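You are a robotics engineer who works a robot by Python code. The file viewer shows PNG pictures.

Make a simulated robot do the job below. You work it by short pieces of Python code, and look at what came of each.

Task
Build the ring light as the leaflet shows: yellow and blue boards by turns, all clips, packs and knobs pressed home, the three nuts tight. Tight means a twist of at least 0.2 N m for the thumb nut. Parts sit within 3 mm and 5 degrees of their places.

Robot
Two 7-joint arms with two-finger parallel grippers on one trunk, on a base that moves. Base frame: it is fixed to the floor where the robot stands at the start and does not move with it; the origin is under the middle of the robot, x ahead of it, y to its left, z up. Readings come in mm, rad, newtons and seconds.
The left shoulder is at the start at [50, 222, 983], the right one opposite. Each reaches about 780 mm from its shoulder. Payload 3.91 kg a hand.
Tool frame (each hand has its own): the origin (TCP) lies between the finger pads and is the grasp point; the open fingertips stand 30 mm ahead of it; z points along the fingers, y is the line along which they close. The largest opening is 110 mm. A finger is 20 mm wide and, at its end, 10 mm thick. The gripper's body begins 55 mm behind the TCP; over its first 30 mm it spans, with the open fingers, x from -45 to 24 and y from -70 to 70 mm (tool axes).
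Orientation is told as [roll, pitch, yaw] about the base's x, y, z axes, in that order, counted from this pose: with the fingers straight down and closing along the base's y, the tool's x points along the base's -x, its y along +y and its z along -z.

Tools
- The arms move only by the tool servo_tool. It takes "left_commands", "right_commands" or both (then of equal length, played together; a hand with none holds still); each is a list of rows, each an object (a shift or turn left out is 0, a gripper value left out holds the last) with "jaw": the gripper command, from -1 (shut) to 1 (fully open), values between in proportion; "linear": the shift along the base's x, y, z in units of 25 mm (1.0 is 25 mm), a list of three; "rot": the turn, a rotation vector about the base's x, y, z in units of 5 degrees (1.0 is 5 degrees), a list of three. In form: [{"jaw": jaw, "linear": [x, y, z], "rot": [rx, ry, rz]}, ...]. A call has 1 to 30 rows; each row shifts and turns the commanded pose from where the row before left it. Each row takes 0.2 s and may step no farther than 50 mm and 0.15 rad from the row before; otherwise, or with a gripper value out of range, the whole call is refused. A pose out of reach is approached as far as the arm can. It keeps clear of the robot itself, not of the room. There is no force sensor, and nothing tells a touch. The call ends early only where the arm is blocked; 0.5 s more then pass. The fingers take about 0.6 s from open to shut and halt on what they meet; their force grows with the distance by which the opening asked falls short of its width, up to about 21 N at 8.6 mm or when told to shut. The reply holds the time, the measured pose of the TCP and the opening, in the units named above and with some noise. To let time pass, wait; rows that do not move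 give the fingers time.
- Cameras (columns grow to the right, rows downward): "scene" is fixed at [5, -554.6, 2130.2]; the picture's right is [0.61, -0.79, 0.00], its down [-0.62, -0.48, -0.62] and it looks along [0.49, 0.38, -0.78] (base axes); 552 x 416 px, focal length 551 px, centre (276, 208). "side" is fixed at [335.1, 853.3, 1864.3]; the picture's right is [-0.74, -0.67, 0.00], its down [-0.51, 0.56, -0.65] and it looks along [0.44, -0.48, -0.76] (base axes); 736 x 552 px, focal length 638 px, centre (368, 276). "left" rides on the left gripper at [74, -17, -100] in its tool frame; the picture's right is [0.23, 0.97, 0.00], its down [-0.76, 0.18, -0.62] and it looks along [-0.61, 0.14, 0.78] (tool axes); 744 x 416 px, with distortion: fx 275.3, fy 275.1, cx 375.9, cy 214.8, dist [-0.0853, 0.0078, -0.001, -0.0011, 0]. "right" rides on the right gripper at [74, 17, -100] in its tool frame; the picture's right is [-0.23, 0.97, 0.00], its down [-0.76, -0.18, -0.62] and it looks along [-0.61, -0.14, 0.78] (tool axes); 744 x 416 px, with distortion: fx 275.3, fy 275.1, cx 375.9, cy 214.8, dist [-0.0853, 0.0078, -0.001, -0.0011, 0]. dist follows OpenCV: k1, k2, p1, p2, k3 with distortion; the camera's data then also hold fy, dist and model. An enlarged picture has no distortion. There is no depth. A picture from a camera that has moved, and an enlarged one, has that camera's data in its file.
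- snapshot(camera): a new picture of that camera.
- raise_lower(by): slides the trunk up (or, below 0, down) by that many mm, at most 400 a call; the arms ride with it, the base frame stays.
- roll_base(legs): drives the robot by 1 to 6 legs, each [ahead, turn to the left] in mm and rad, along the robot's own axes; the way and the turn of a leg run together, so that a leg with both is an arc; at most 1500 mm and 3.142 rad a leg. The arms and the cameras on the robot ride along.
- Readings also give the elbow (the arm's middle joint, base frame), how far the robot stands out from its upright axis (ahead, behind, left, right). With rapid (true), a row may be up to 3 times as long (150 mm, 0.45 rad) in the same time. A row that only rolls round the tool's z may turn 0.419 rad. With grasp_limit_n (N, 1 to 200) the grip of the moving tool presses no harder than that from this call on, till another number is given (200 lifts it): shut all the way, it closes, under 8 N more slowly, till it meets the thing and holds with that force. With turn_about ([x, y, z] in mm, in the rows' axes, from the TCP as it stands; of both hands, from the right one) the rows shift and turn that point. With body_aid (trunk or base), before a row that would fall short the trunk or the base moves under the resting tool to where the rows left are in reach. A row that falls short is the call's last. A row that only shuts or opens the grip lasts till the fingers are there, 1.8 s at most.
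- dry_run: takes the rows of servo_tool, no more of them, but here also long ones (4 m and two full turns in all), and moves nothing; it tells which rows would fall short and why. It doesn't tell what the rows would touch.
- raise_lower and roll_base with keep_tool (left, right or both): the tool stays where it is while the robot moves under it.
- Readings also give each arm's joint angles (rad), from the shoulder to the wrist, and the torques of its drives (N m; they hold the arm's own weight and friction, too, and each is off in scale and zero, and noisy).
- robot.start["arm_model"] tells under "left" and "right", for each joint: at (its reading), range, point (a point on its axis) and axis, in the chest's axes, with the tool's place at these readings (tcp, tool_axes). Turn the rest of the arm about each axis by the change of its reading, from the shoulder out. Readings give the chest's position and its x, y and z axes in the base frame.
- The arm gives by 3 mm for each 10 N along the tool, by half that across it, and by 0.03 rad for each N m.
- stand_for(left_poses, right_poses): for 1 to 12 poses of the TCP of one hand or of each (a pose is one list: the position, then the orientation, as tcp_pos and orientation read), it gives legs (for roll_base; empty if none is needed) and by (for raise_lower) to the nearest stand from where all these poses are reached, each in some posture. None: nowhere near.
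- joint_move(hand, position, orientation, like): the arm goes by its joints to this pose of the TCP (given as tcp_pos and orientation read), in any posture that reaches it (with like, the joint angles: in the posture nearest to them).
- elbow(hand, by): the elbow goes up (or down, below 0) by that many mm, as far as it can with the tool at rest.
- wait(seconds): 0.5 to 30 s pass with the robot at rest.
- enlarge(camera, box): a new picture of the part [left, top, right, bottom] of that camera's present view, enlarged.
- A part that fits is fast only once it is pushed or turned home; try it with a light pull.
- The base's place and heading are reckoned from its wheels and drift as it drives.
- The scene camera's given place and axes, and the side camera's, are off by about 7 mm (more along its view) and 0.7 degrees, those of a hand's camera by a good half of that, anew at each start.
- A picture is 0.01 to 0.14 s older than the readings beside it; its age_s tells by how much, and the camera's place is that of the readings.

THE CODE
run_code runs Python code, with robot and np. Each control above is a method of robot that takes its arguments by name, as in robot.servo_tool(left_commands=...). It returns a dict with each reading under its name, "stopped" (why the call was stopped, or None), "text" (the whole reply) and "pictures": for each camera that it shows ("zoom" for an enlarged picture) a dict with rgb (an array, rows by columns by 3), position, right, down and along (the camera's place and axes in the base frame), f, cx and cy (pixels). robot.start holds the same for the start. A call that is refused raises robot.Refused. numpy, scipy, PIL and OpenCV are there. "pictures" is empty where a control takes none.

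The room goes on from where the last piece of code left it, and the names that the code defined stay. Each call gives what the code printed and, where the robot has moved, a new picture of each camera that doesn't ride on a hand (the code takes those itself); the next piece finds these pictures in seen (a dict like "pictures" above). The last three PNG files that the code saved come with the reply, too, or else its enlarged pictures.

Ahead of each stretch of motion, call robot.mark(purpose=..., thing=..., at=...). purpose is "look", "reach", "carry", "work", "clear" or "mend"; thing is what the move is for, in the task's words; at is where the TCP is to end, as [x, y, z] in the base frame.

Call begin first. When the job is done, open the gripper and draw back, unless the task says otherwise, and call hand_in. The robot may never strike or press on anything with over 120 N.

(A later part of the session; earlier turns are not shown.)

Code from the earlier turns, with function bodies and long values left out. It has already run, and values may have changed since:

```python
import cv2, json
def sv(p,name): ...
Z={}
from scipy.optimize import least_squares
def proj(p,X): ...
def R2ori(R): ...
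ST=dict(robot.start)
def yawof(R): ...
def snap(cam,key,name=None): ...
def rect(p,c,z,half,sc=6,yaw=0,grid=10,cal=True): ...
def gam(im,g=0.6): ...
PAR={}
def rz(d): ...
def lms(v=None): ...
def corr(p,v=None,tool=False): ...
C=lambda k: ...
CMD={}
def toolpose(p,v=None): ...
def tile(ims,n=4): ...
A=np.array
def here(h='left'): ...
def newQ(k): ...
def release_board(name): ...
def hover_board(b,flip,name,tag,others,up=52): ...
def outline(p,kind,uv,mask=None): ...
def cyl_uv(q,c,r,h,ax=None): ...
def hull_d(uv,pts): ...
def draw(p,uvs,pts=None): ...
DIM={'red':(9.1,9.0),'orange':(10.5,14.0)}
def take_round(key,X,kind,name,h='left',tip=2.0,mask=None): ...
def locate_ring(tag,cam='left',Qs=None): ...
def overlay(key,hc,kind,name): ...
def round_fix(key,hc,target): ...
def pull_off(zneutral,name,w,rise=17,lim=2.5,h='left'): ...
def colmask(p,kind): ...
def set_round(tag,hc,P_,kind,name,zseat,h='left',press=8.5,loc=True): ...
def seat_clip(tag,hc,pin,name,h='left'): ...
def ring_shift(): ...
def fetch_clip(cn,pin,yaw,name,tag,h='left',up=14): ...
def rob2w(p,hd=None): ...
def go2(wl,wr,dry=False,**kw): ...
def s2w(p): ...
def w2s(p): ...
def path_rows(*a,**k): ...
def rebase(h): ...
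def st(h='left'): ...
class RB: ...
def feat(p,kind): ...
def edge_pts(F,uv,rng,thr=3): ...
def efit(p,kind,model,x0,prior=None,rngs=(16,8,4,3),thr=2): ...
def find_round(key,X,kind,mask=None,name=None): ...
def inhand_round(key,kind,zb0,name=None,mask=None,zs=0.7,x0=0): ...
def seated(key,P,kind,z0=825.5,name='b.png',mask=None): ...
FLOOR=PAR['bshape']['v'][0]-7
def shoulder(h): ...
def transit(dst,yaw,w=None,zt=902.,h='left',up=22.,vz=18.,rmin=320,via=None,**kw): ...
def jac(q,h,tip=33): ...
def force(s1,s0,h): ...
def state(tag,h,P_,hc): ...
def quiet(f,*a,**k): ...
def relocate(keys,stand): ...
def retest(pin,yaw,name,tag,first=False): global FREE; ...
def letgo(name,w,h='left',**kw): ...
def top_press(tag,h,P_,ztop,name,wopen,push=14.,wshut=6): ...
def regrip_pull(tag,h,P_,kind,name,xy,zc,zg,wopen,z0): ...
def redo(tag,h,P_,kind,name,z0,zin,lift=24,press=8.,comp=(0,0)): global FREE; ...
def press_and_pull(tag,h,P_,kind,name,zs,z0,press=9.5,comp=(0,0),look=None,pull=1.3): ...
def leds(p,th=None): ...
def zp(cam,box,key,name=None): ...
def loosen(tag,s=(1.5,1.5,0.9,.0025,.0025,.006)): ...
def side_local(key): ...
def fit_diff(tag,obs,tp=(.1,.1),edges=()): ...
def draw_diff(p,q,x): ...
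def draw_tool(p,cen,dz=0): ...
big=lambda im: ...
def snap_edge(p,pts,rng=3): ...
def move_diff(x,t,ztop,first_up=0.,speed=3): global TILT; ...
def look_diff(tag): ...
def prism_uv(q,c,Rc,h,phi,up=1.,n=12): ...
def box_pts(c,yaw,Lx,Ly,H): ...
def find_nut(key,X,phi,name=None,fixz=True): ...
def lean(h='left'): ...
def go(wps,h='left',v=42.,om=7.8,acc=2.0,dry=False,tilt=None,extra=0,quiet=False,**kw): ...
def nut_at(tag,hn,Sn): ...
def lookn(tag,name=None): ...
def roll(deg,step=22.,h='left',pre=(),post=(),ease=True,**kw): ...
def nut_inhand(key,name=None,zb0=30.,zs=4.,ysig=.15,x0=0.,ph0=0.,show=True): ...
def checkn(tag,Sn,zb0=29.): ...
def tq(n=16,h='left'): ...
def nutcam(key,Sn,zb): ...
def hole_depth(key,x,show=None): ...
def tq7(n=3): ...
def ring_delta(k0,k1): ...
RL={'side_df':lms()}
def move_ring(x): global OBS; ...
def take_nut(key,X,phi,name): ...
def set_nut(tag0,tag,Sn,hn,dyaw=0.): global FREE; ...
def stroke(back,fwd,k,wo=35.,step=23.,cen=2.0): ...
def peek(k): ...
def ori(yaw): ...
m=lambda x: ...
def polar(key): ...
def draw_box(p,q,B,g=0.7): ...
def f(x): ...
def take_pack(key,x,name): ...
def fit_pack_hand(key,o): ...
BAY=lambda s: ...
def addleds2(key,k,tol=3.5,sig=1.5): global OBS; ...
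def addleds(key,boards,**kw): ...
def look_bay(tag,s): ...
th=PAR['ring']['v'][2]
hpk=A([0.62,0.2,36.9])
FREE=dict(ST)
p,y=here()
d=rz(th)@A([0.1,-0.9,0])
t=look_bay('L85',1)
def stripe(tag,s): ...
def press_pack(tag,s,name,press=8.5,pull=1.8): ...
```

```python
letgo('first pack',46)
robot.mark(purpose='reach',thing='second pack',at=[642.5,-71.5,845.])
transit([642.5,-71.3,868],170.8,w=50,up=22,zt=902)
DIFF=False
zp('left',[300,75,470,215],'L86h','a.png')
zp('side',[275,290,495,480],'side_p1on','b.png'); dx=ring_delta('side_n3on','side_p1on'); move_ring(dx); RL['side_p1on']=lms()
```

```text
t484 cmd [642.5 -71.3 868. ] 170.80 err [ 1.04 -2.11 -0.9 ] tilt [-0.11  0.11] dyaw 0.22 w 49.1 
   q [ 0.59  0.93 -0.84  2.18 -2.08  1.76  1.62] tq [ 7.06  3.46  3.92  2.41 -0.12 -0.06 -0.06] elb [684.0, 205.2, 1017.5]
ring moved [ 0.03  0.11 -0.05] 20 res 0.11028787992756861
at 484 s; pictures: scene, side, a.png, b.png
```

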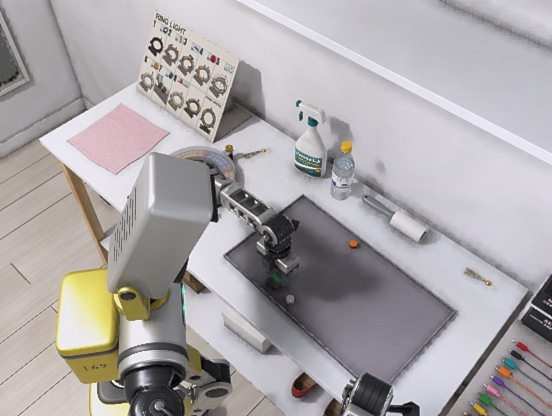

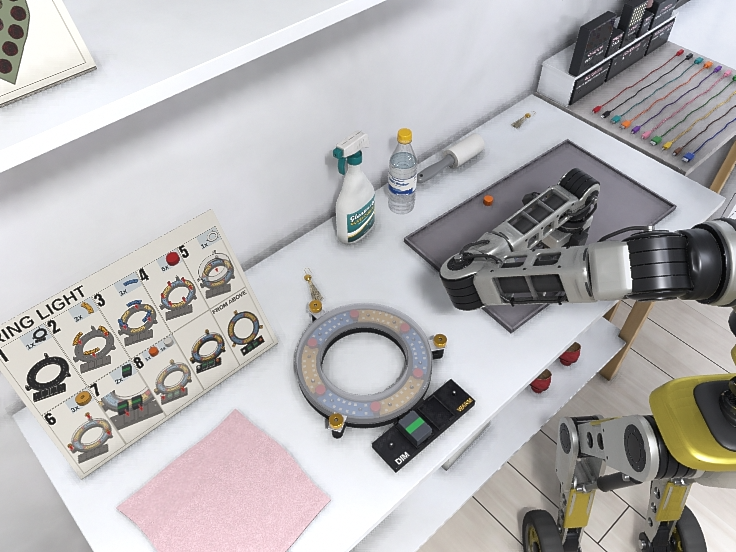

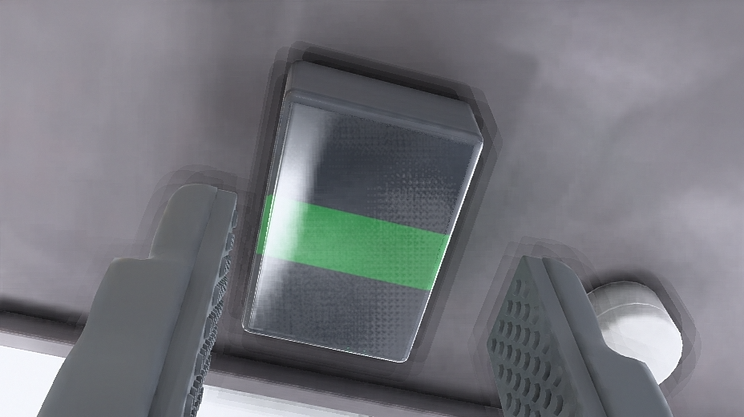

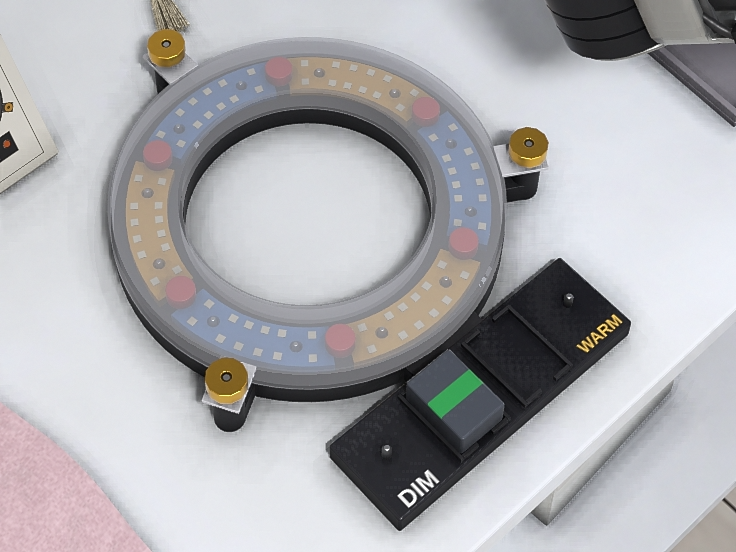

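```python
o={0:(284,90),1:(485,137),2:(407,364),3:(241,330),4:(292,59),5:(472,99)}; q=C('L86h')
def f(x):
    B=box_pts(A([x[0],x[1],FLOOR+x[6]+x[5]]),x[2],x[3],x[4],x[5]); return np.r_[np.concatenate([proj(q,B[j])[0]-uv for j,uv in o.items()]),(x[4]-35.76)/.2,x[6]/1.5]
s=least_squares(f,[642,-71,-9.4,50,36,18,0]); xp=s.x; print(xp,s.fun.round(1),toolpose(Z['L86h'])[0],yawof(toolpose(Z['L86h'])[1]))
assert np.abs(s.fun).max()<4 and np.linalg.norm(xp[:2]-toolpose(Z['L86h'])[0][:2])<5
take_pack('L86h',xp,'second pack')
zp('left',[295,80,475,225],'L86g'); sv(big(gam(Z['L86g']['rgb'],0.7)),'a.png')
```

```text
[643.74 -70.46  -9.22  49.12  35.59  20.01  -2.15] [ 0.6 -0.8  0.5  0.1  1.  -0.8  0.4  1.1 -1.4 -1.7 -1.1  2.3 -0.9 -1.4] [642.97 -73.36 865.49] 170.86718786252243
t485 cmd [643.26 -68.39 845.61] 170.72 err [-0.62 -3.21 -1.61] tilt [-0.11  0.11] dyaw 0.19 w 49.1 
   q [ 0.55  0.93 -0.87  2.15 -2.13  1.7   1.59] tq [ 7.13  3.83  4.11  2.66 -0.09 -0.03 -0.06] elb [681.1, 214.3, 1011.6]
t486 cmd [643.26 -68.39 845.61] 170.72 err [-0.42 -3.11 -1.51] tilt [-0.11  0.11] dyaw 0.30 w 35.4 
   q [ 0.55  0.93 -0.87  2.15 -2.13  1.7   1.59] tq [ 7.24  3.73  4.39  3.33 -0.04 -0.01  0.06] elb [681.1, 214.3, 1011.6]
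at 486 s; pictures: scene, side, a.png
```

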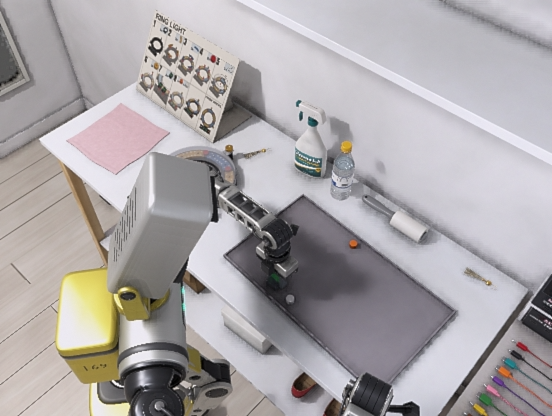

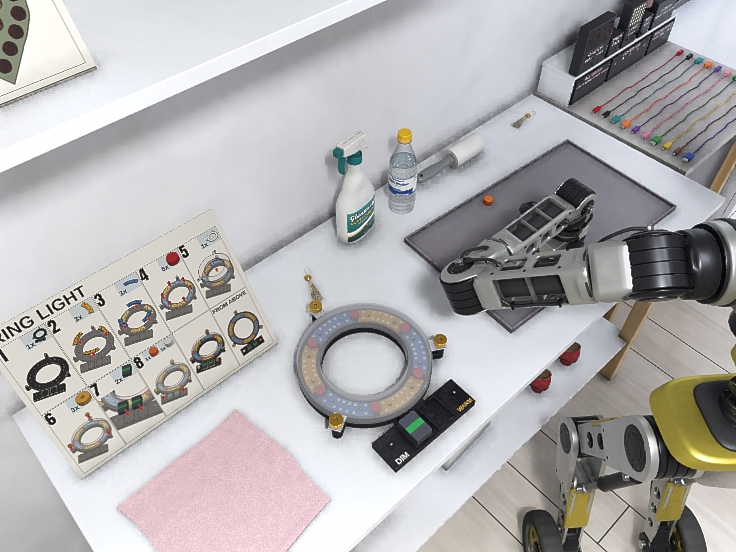

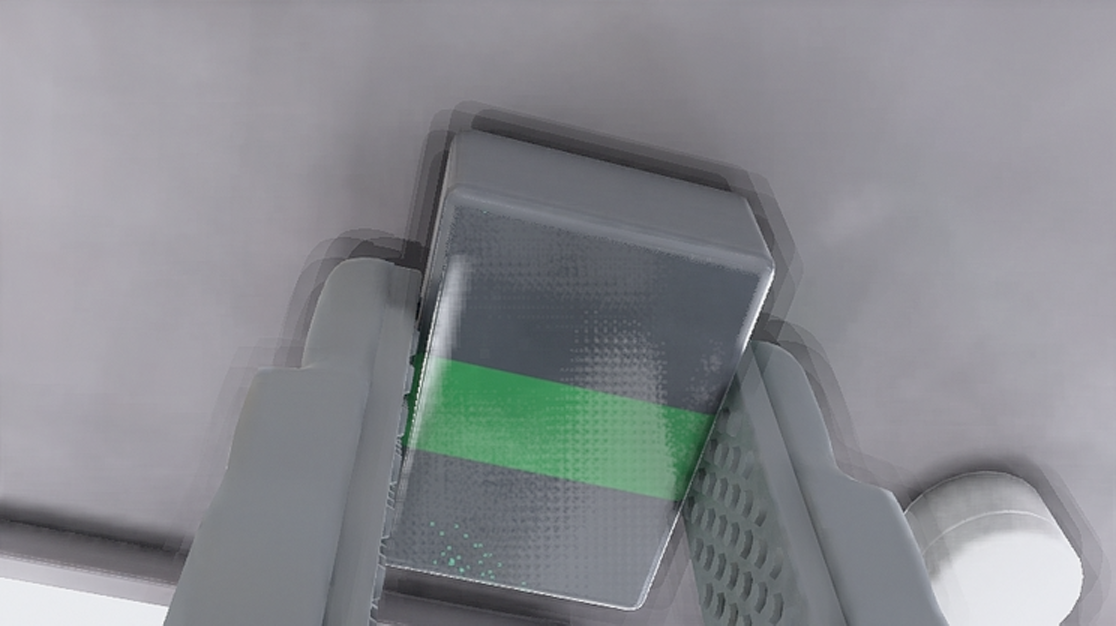

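```python
B=BAY(-1); th=PAR['ring']['v'][2]; hpk=A([0.47,0.2,36.9])
robot.mark(purpose='carry',thing='second pack',at=[B[0],B[1],857.])
transit([B[0]-0.3,B[1]+2,873],180+th,zt=906,up=28)
DIFF=True; FREE=dict(ST); t=look_bay('L87',-1); print(rz(-th)@(t-B))
```

```text
t490 cmd [625.17 355.27 873.  ] 172.46 err [ 0.03 -1.8  -2.4 ] tilt [-0.06 -0.06] dyaw -0.12 w 35.4 
   q [ 0.62  2.38 -1.88  2.16 -1.35  0.41  0.17] tq [-4.04  7.92  1.81 -0.61 -0.06 -0.05  0.09] elb [508.9, 362.5, 1323.9]
L87 tool in bay frame [ -0.63   0.08 870.93] yaw 179.77182541099666 tilt [0.03 0.07] F [0. 0. 0.]
[ -0.63   0.08 870.93]
at 490 s; pictures: scene, side, a.png, b.png
```

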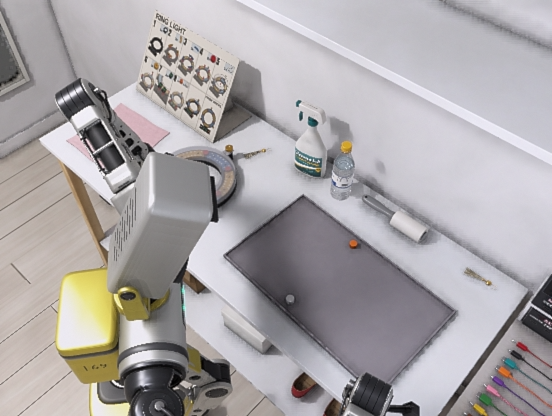

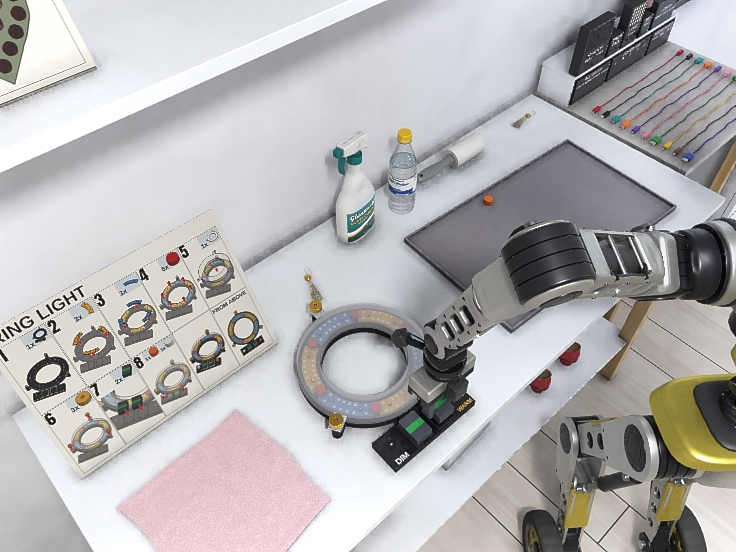

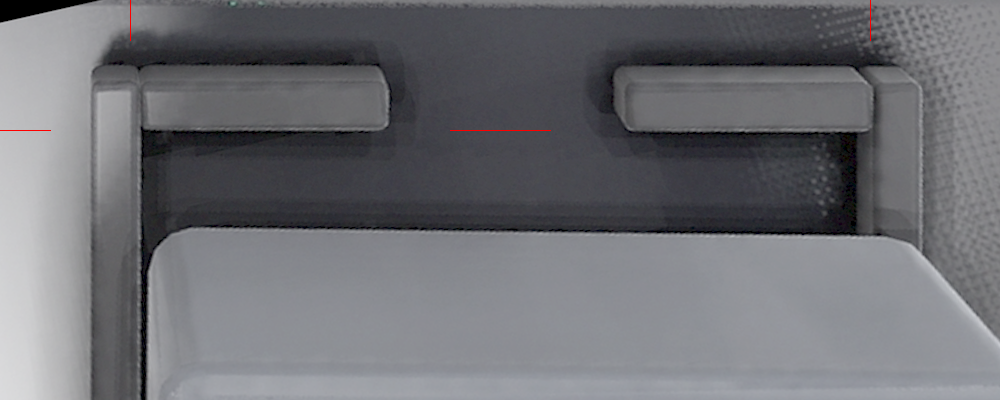

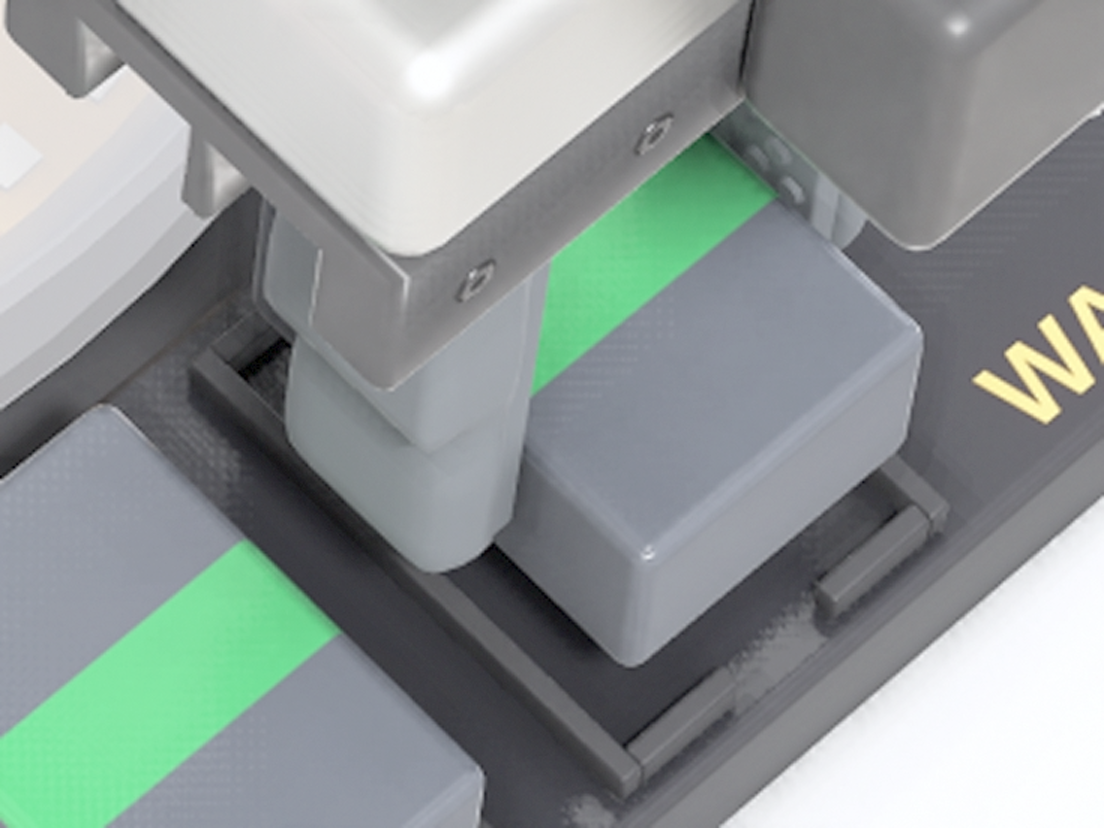

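```python
TG=A([-0.45,-0.7])
p,y=here(); e=rz(-th)@(t-B); d=rz(th)@A([*(TG-e[:2]),0])
go([(p+d+[0,0,-5],y+0.55,None,3),(p+d+[0,0,-9.6],y+0.55,None,2.5)],acc=1,extra=1)
t=look_bay('L88',-1); FREE=dict(ST); e=rz(-th)@(t-B); print('to go',TG-e[:2],'bottom',t[2]-36.9)
```

```text
t492 cmd [625.24 354.47 863.4 ] 173.01 err [ 0.75 -2.01  0.2 ] tilt [-0.06  0.06] dyaw -0.15 w 35.4 
   q [ 0.63  2.34 -1.9   2.15 -1.4   0.39  0.23] tq [-4.3   7.02  1.7  -0.69 -0.13 -0.08  0.09] elb [516.0, 368.4, 1317.6]
L88 tool in bay frame [ -0.12  -1.15 863.48] yaw 180.35812992305188 tilt [-0.08 -0.1 ] F [ 0.39  0.46 -3.65]
to go [-0.33  0.45] bottom 826.5782632299004
at 492 s; pictures: scene, side, a.png, b.png
```

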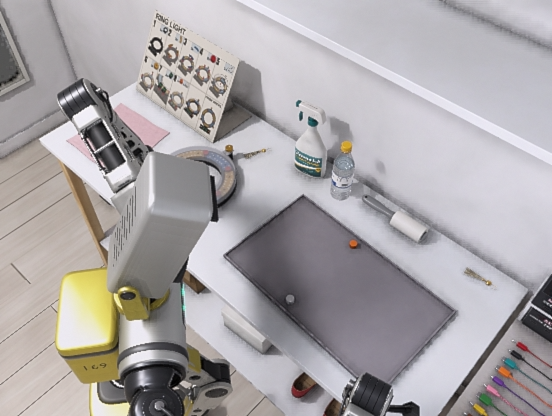

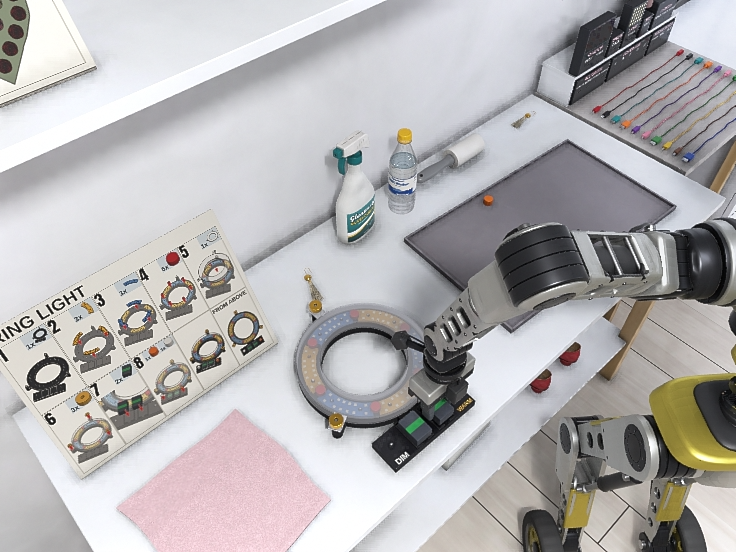

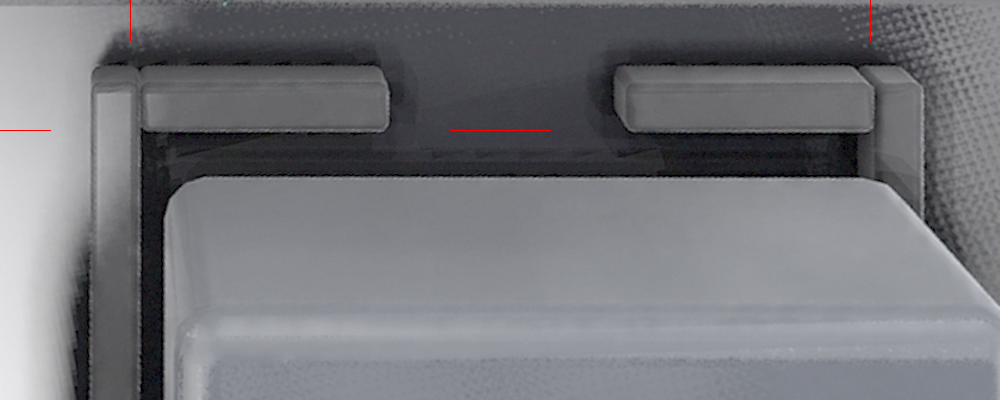

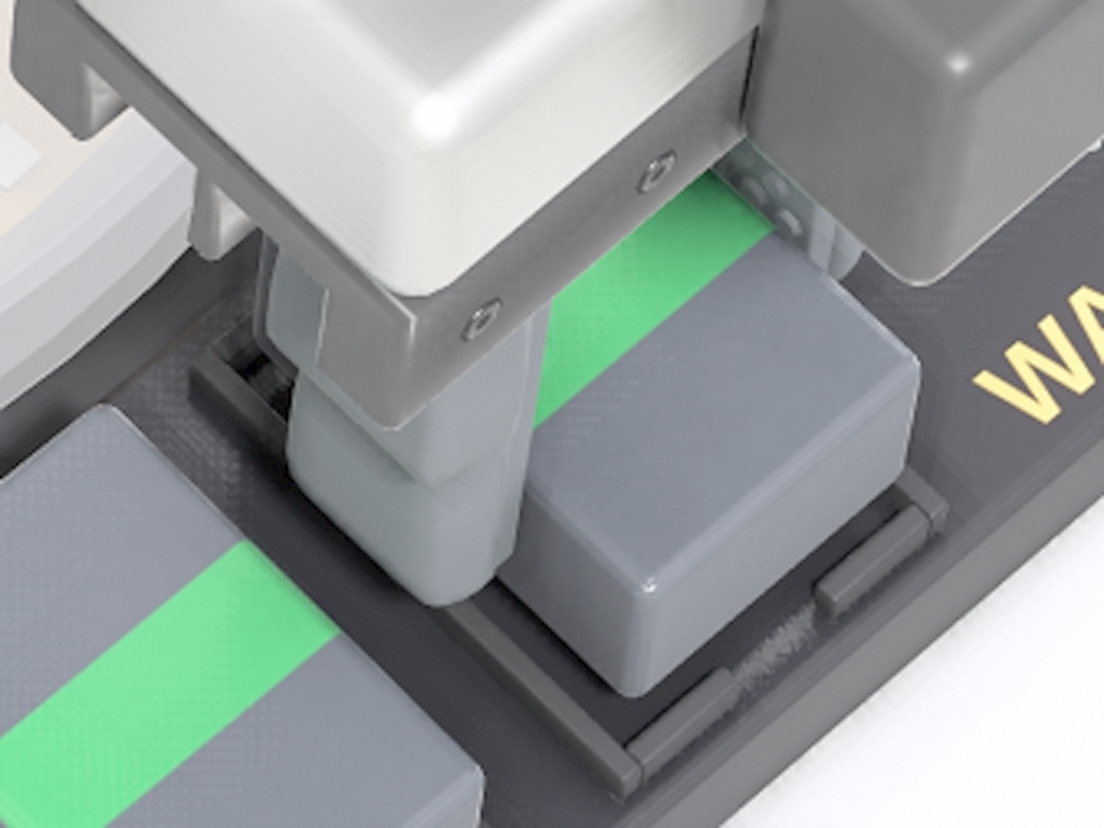

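```python
p,y=here(); d=rz(th)@A([-0.3,0.45,0])
go([(p+d+[0,0,-2],y,None,1.5),(p+d+[0,0,-7.4],y,None,1.8)],acc=1,extra=1)
t=look_bay('L89',-1); print('bottom',t[2]-36.9)
```

```text
t493 cmd [625.   354.96 856.  ] 173.01 err [ 0.69 -1.19  0.8 ] tilt [-0.17  0.17] dyaw -0.15 w 35.4 
   q [ 0.62  2.32 -1.91  2.14 -1.42  0.37  0.25] tq [-3.91  7.31  1.51 -0.42  0.01  0.    0.02] elb [519.7, 371.5, 1314.1]
L89 tool in bay frame [ -0.14  -0.61 856.52] yaw 180.3405328867101 tilt [-0.09  0.04] F [-0.79 -0.88  1.78]
bottom 819.6165600213928
at 493 s; pictures: scene, side, a.png, b.png
```

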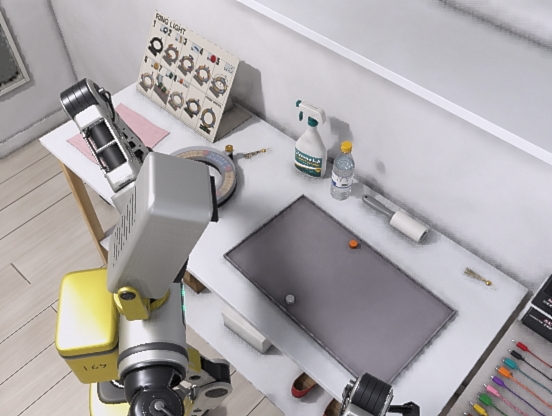

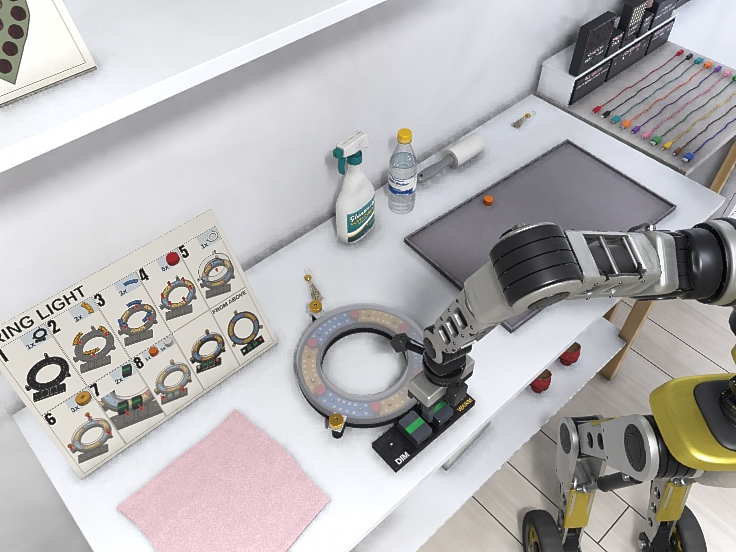

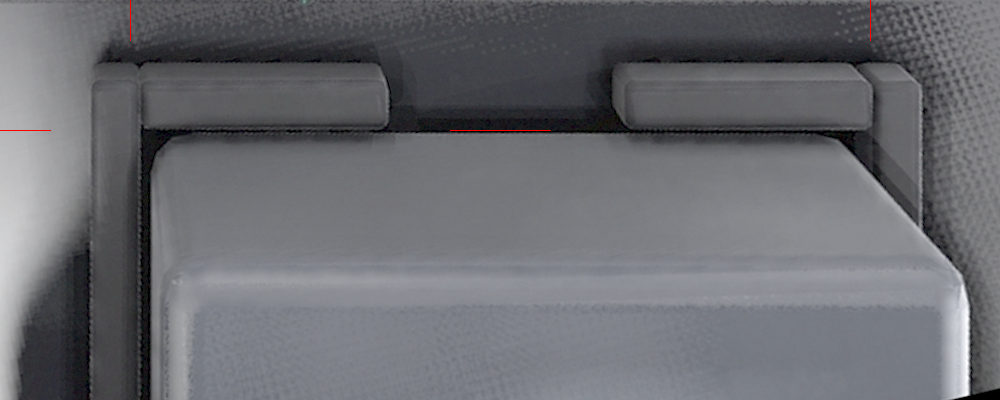

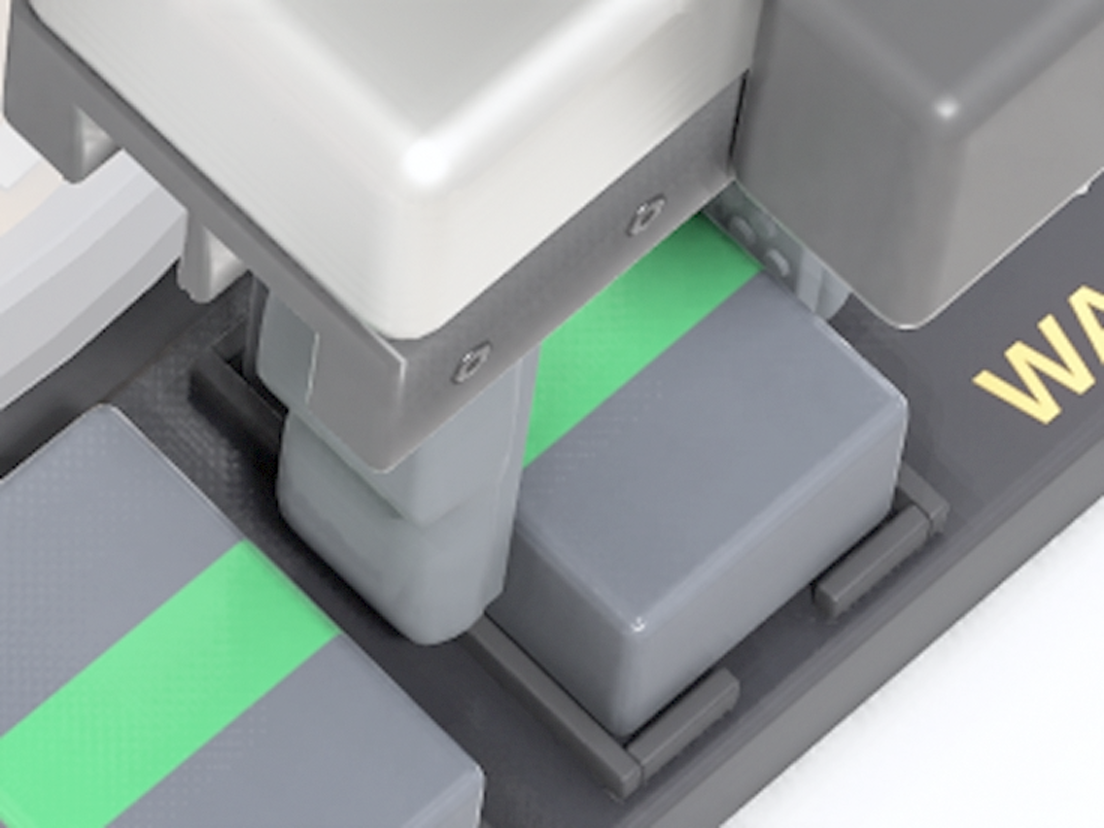

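```python
def press_pack(tag,s,name,press=8.5,pull=1.6,zoff=0.5):
    x0,z0=stripe(tag,s); p,y=here(); F=force(ST,FREE,'left'); p[:2]-=np.clip(F[:2]/4,-1,1)*(np.linalg.norm(F[:2])>1.3)
    zn=z0+zoff; robot.mark(purpose='work',thing=name,at=[p[0],p[1],zn])
    go([([p[0],p[1],zn-press],y,None,2.5)],acc=.6,extra=2,quiet=True); look_bay(tag+'p',s); x1,z1=stripe(tag+'p',s)
    zn=z1+zoff
    go([([p[0],p[1],zn-1.5],y,None,3),([p[0],p[1],zn+pull],y,None,1)],acc=.6,extra=1,quiet=True); look_bay(tag+'u',s); x2,z2=stripe(tag+'u',s)
    print('tool rose by %.2f, pack by %.2f'%(z2-z1,(x1-x2)/.63))
press_pack('L89',-1,'second pack',press=9.2)
```

```text
stripe x -0.62 width 12.15 tool z 856.52
L89p tool in bay frame [ -0.4   -0.71 855.74] yaw 180.2946433835397 tilt [-0.3   0.12] F [ -1.4   -2.23 -14.61]
   stripe x -0.47 width 12.05 tool z 855.74
L89u tool in bay frame [ -0.43  -0.62 855.52] yaw 180.2472095903857 tilt [-0.18  0.12] F [-1.05  0.45  8.87]
   stripe x -0.38 width 12.05 tool z 855.52
tool rose by -0.22, pack by -0.16
at 496 s; pictures: scene, side, a.png, b.png
```

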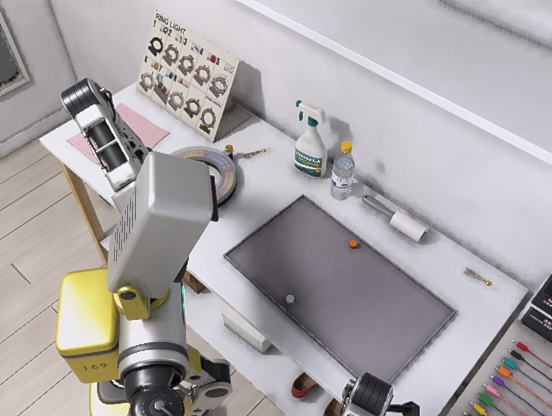

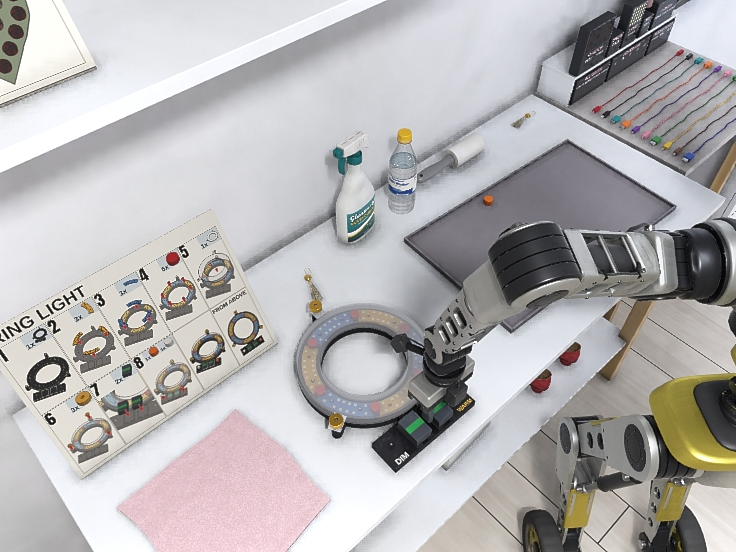

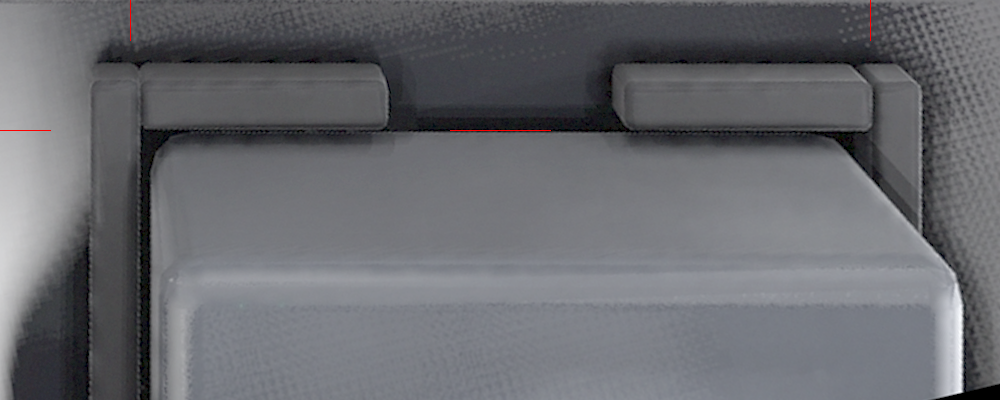

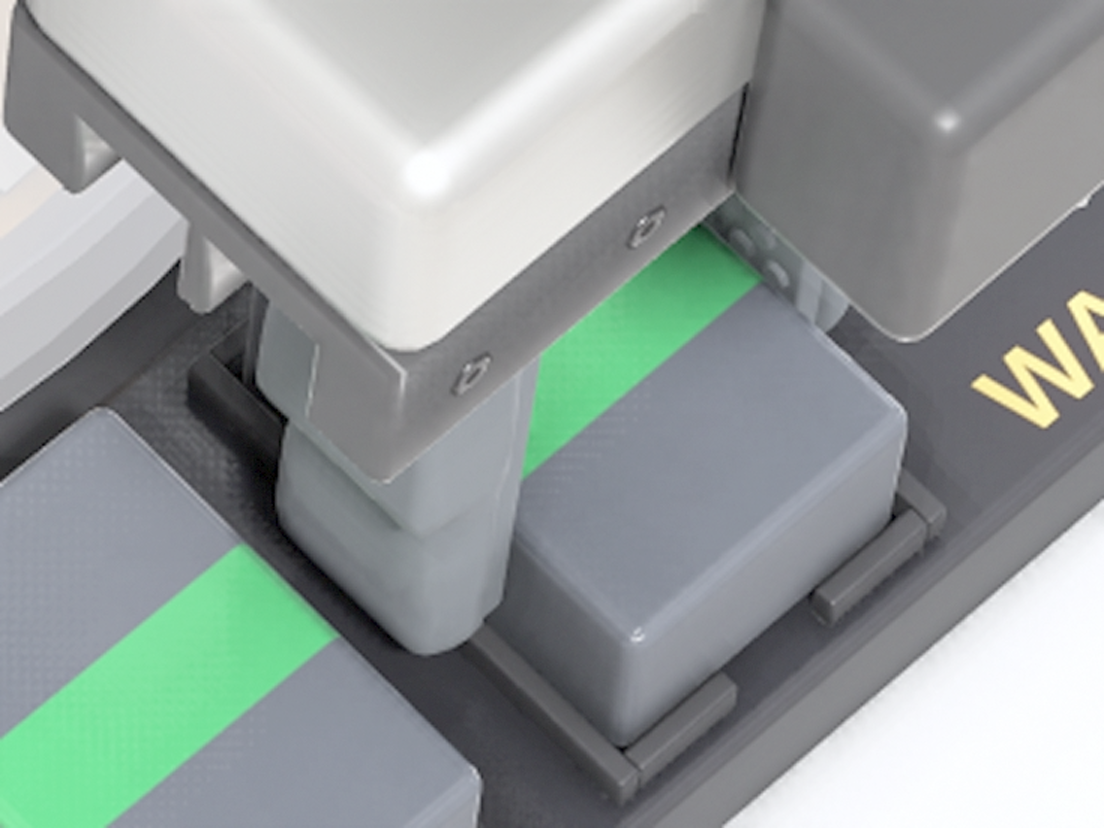

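```python
HELD=dict(ST); letgo('second pack',41.5); t=look_bay('L90',-1); stripe('L90',-1); print('pull was',force(HELD,ST,'left'),ST['left_grip_width'])
```

```text
L90 tool in bay frame [ -0.64   0.03 857.81] yaw 180.7222839074359 tilt [-0.26  0.14] F [-1.56 -1.52  5.33]
   stripe x -0.28 width 12.05 tool z 857.81
pull was [0.52 1.95 3.48] 41.1
at 497 s; pictures: scene, side, a.png, b.png
```

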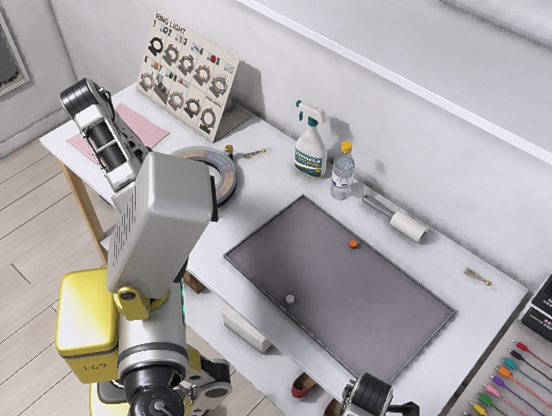

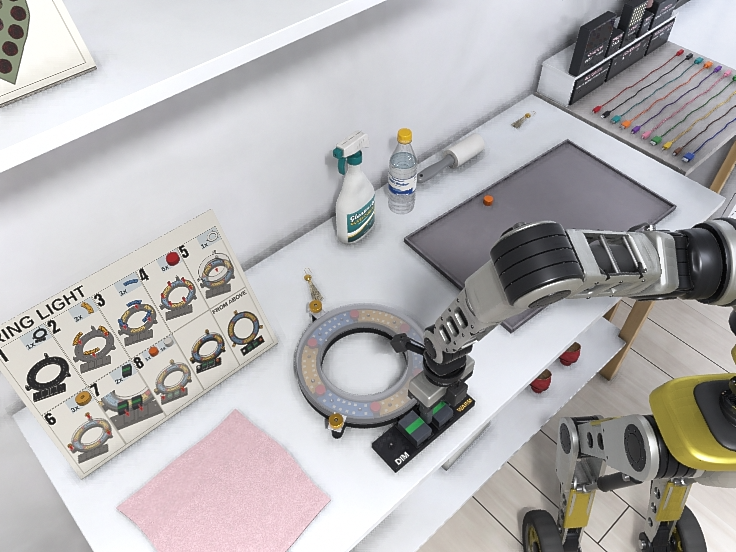

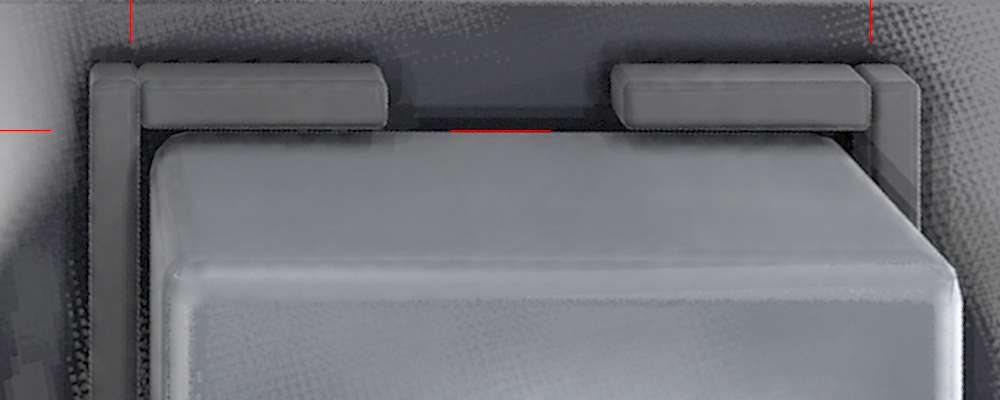

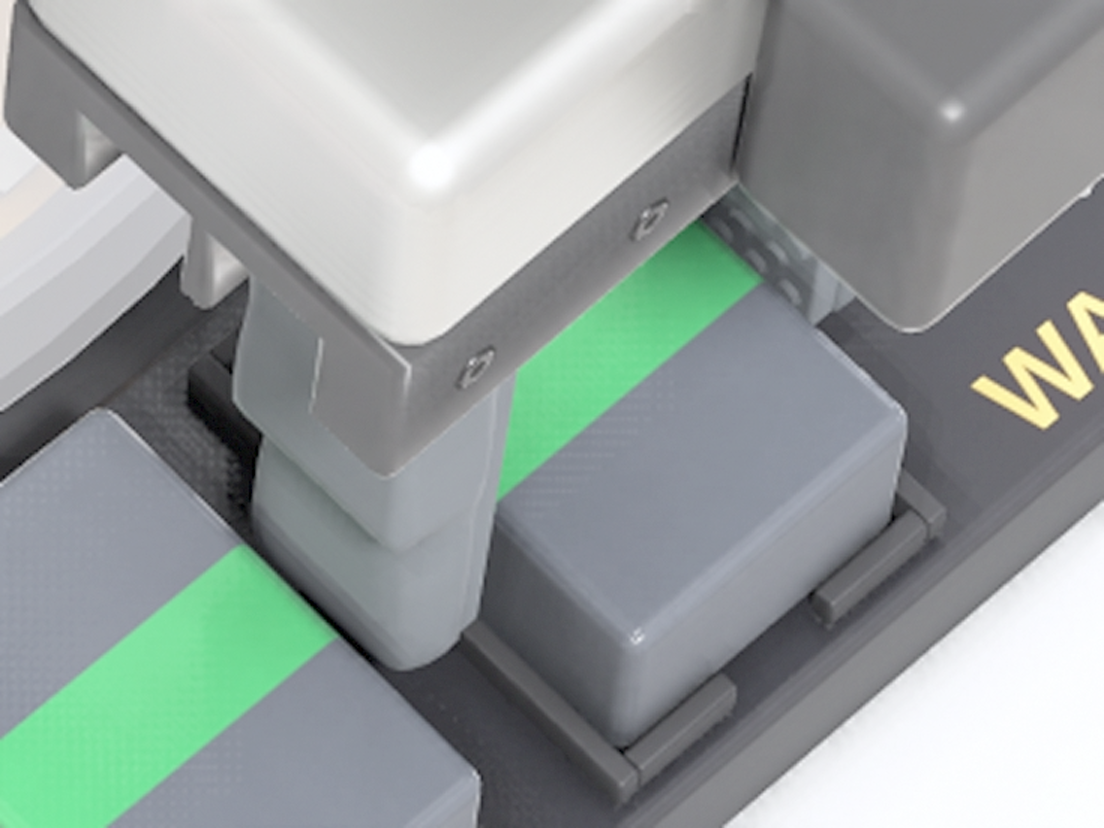

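```python
DIM['white']=(10.5,14.0); X=PAR['or']['v']
robot.mark(purpose='reach',thing='orange knob',at=[X[0]-2,X[1],839.])
transit([X[0]-2,X[1],862],172.5,w=34,up=24,zt=902)
DIFF=False
zp('left',[315,85,455,205],'L91h'); x=find_round('L91h',X,'orange',name='a.png')
zp('side',[275,290,495,480],'side_p2on','b.png'); dx=ring_delta('side_p1on','side_p2on'); move_ring(dx); RL['side_p2on']=lms()
```

```text
t501 cmd [ 876.65 -178.01  862.  ] 172.50 err [ 0.15 -1.66 -0.9 ] tilt [ 0.06 -0.11] dyaw 0.24 w 34.3 
   q [ 1.08  0.51 -0.87  0.88 -2.17  1.61  0.86] tq [14.97  1.74  3.52  3.41 -0.12 -0.06 -0.01] elb [707.0, 46.0, 1050.1]
found [ 872.73 -178.1    10.77] med 0.08 n 140 minus tool [-2.71  1.01] tool z 861.951349723618
ring moved [-0.14  0.2  -0.1 ] 20 res 0.19828910711908065
at 501 s; pictures: scene, side, a.png, b.png
```

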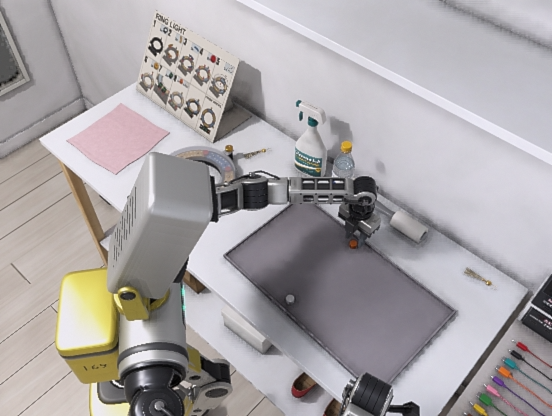

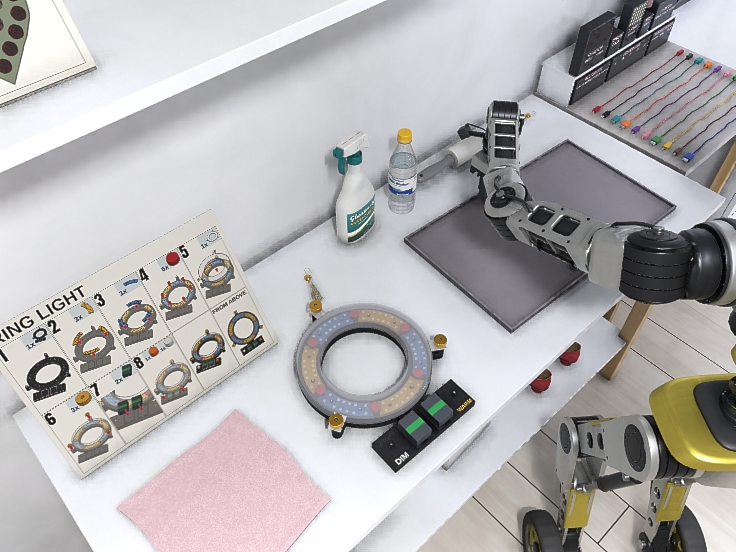

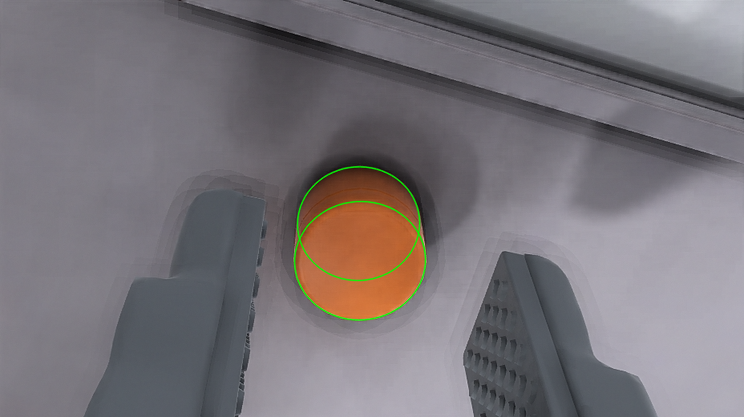

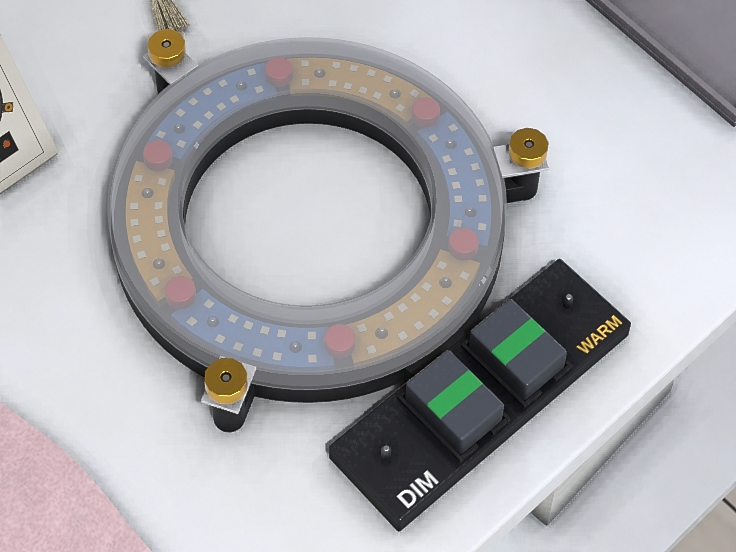

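```python
take_round('L91h',X,'orange','orange knob',tip=3.0)
zp('left',[315,85,455,205],'L91g')
def knob_hand(key,kind,r=None,h=None,zb0=32.5,zs=1.5,name=None,rs=.1):
    p=Z[key]; q=corr(p,None,True); r=r or DIM[kind][0]; h=h or DIM[kind][1]; m=lambda x:cyl_uv(q,x[:3],x[3],x[4],A([0,0,-1.]))
    x,e,n=efit(p,kind,m,[0,0.2,zb0,r,h],lambda x:[(x[2]-zb0)/zs,(x[1]-.2)/.15,(x[3]-r)/rs,(x[4]-h)/.5],rngs=(26,14,6,3)); print('in hand',x,'med %.2f n %d'%(e,n))
    if name: sv(draw(p,[m(x)]),name)
    return x
knob_hand('L91g','orange',rs=1,zs=.5,name='a.png'); knob_hand('L91g','orange',r=10.5,zs=5,rs=.02); knob_hand('L91g','orange',r=11,zs=5,rs=.02); print(toolpose(Z['L91g'])[0])
```

```text
found [ 872.73 -178.1    10.77] med 0.08 n 140 minus tool [-2.71  1.01] tool z 861.951349723618
t503 cmd [ 873.94 -177.    839.55] 172.50 err [ 1.17 -1.56  0.75] tilt [ 0.06 -0.11] dyaw 0.24 w 34.3 
   q [ 1.05  0.5  -0.88  0.85 -2.18  1.57  0.84] tq [14.62  1.96  3.34  3.1  -0.04 -0.06  0.08] elb [702.8, 48.6, 1045.6]
t503 cmd [ 873.94 -177.    839.55] 172.50 err [ 1.27 -1.46  0.65] tilt [ 0.06 -0.11] dyaw 0.24 w 20.9 
   q [ 1.05  0.5  -0.88  0.85 -2.18  1.57  0.84] tq [14.85  1.93  3.41  3.48 -0.02  0.    0.02] elb [702.8, 48.6, 1045.6]
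in hand [-0.94 -0.02 32.89 10.76 13.84] med 0.44 n 102
in hand [-0.77  0.04 33.11 10.5  14.6 ] med 0.54 n 103
in hand [-2.02  0.21 34.87 11.   13.89] med 0.38 n 103
[ 874.7  -178.45  839.8 ]
at 503 s; pictures: scene, side, a.png
```

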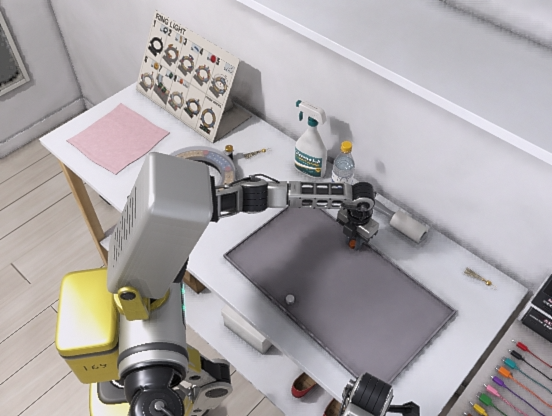

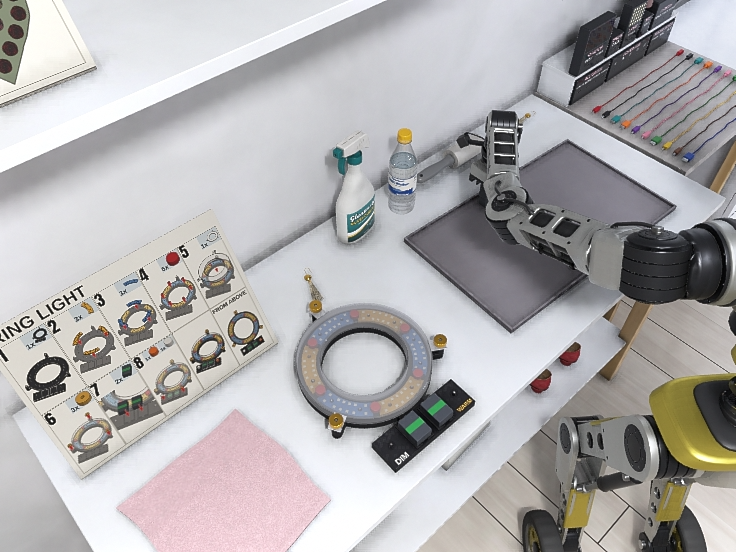

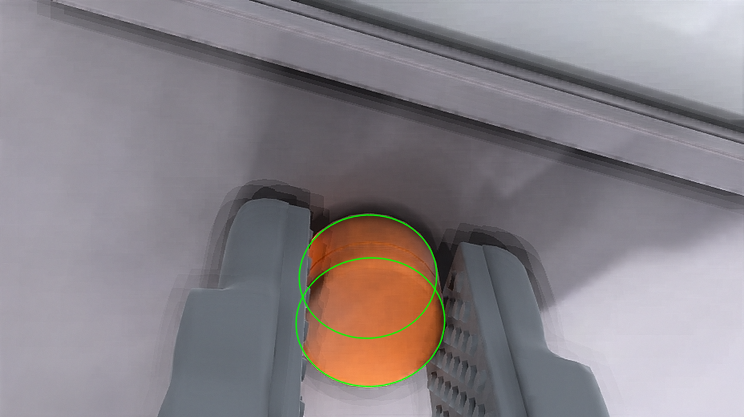

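```python
DIM['orange']=DIM['white']=(11.0,14.0)
ims=[]
for k,n,L_ in(('L82g','kD',RL['side_n3on']),('L85g','kD',RL['side_n3on']),('L87g','kW',RL['side_p1on']),('L90g','kW',RL['side_p1on'])):
    im=gam(rect(Z[k],L_[n],L_[n][2],8,sc=20,yaw=th,grid=0),0.6).copy(); cv2.drawMarker(im,(160,160),(255,0,0),cv2.MARKER_CROSS,12,1); ims.append(im)
sv(tile(ims,4),'c.png')
hk=knob_hand('L91g','orange',zb0=34.9,zs=3,rs=.02)[:3]
KW=lms()['kW']; robot.mark(purpose='carry',thing='orange knob',at=[KW[0],KW[1],854.])
off=rz(172.5)@A([-hk[0],hk[1],0])
transit([KW[0]-off[0],KW[1]-off[1]+1.8,872],172.5,zt=906,up=30,rmin=250)
DIFF=True; FREE=dict(ST)
def look_knob(tag,n,kind,fit=True):
    quiet(locate_ring,tag); quiet(loosen,tag); zp('left',[315,85,455,205],tag+'a'); P_=lms()[n]
    u0=proj(corr(snap('side','_s')),P_)[0]; zp('side',[u0[0]-22,u0[1]-19,u0[0]+22,u0[1]+14],'side'+tag)
    t,R=toolpose(Z[tag]); X=t+R@hk; print(tag,'cmd',CMD['left']['p'],'tool',t,'knob bottom',X,'to pin',P_-X,'tilt',np.degrees(R2ori(R)[:2]),'F',force(ST,FREE,'left'),'w',ST['left_grip_width'])
    overlay(tag+'a',hk,kind,'a.png'); sv(gam(Z['side'+tag]['rgb'],0.7),'b.png'); return t,P_-X
t,d=look_knob('L92','kW','orange')
```

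```text
in hand [-2.04  0.21 34.92 11.   13.9 ] med 0.42 n 103
t508 cmd [624.95 303.86 872.  ] 172.50 err [ 1.23 -1.2  -0.3 ] tilt [0.06 0.  ] dyaw 0.24 w 20.9 
   q [ 0.44  2.33 -1.71  2.3  -1.61  0.34  0.59] tq [-2.29  8.09  1.34 -0.3  -0.07  0.   -0.02] elb [543.0, 344.4, 1331.4]
L92 cmd [624.95 303.86 872.  ] tool [626.12 301.13 871.86] knob bottom [624.02 301.21 836.95] to pin [-1.12  0.91 -9.74] tilt [-0.04 -0.08] F [0. 0. 0.] w 20.9
at 508 s; pictures: scene, side, c.png, a.png, b.png
```

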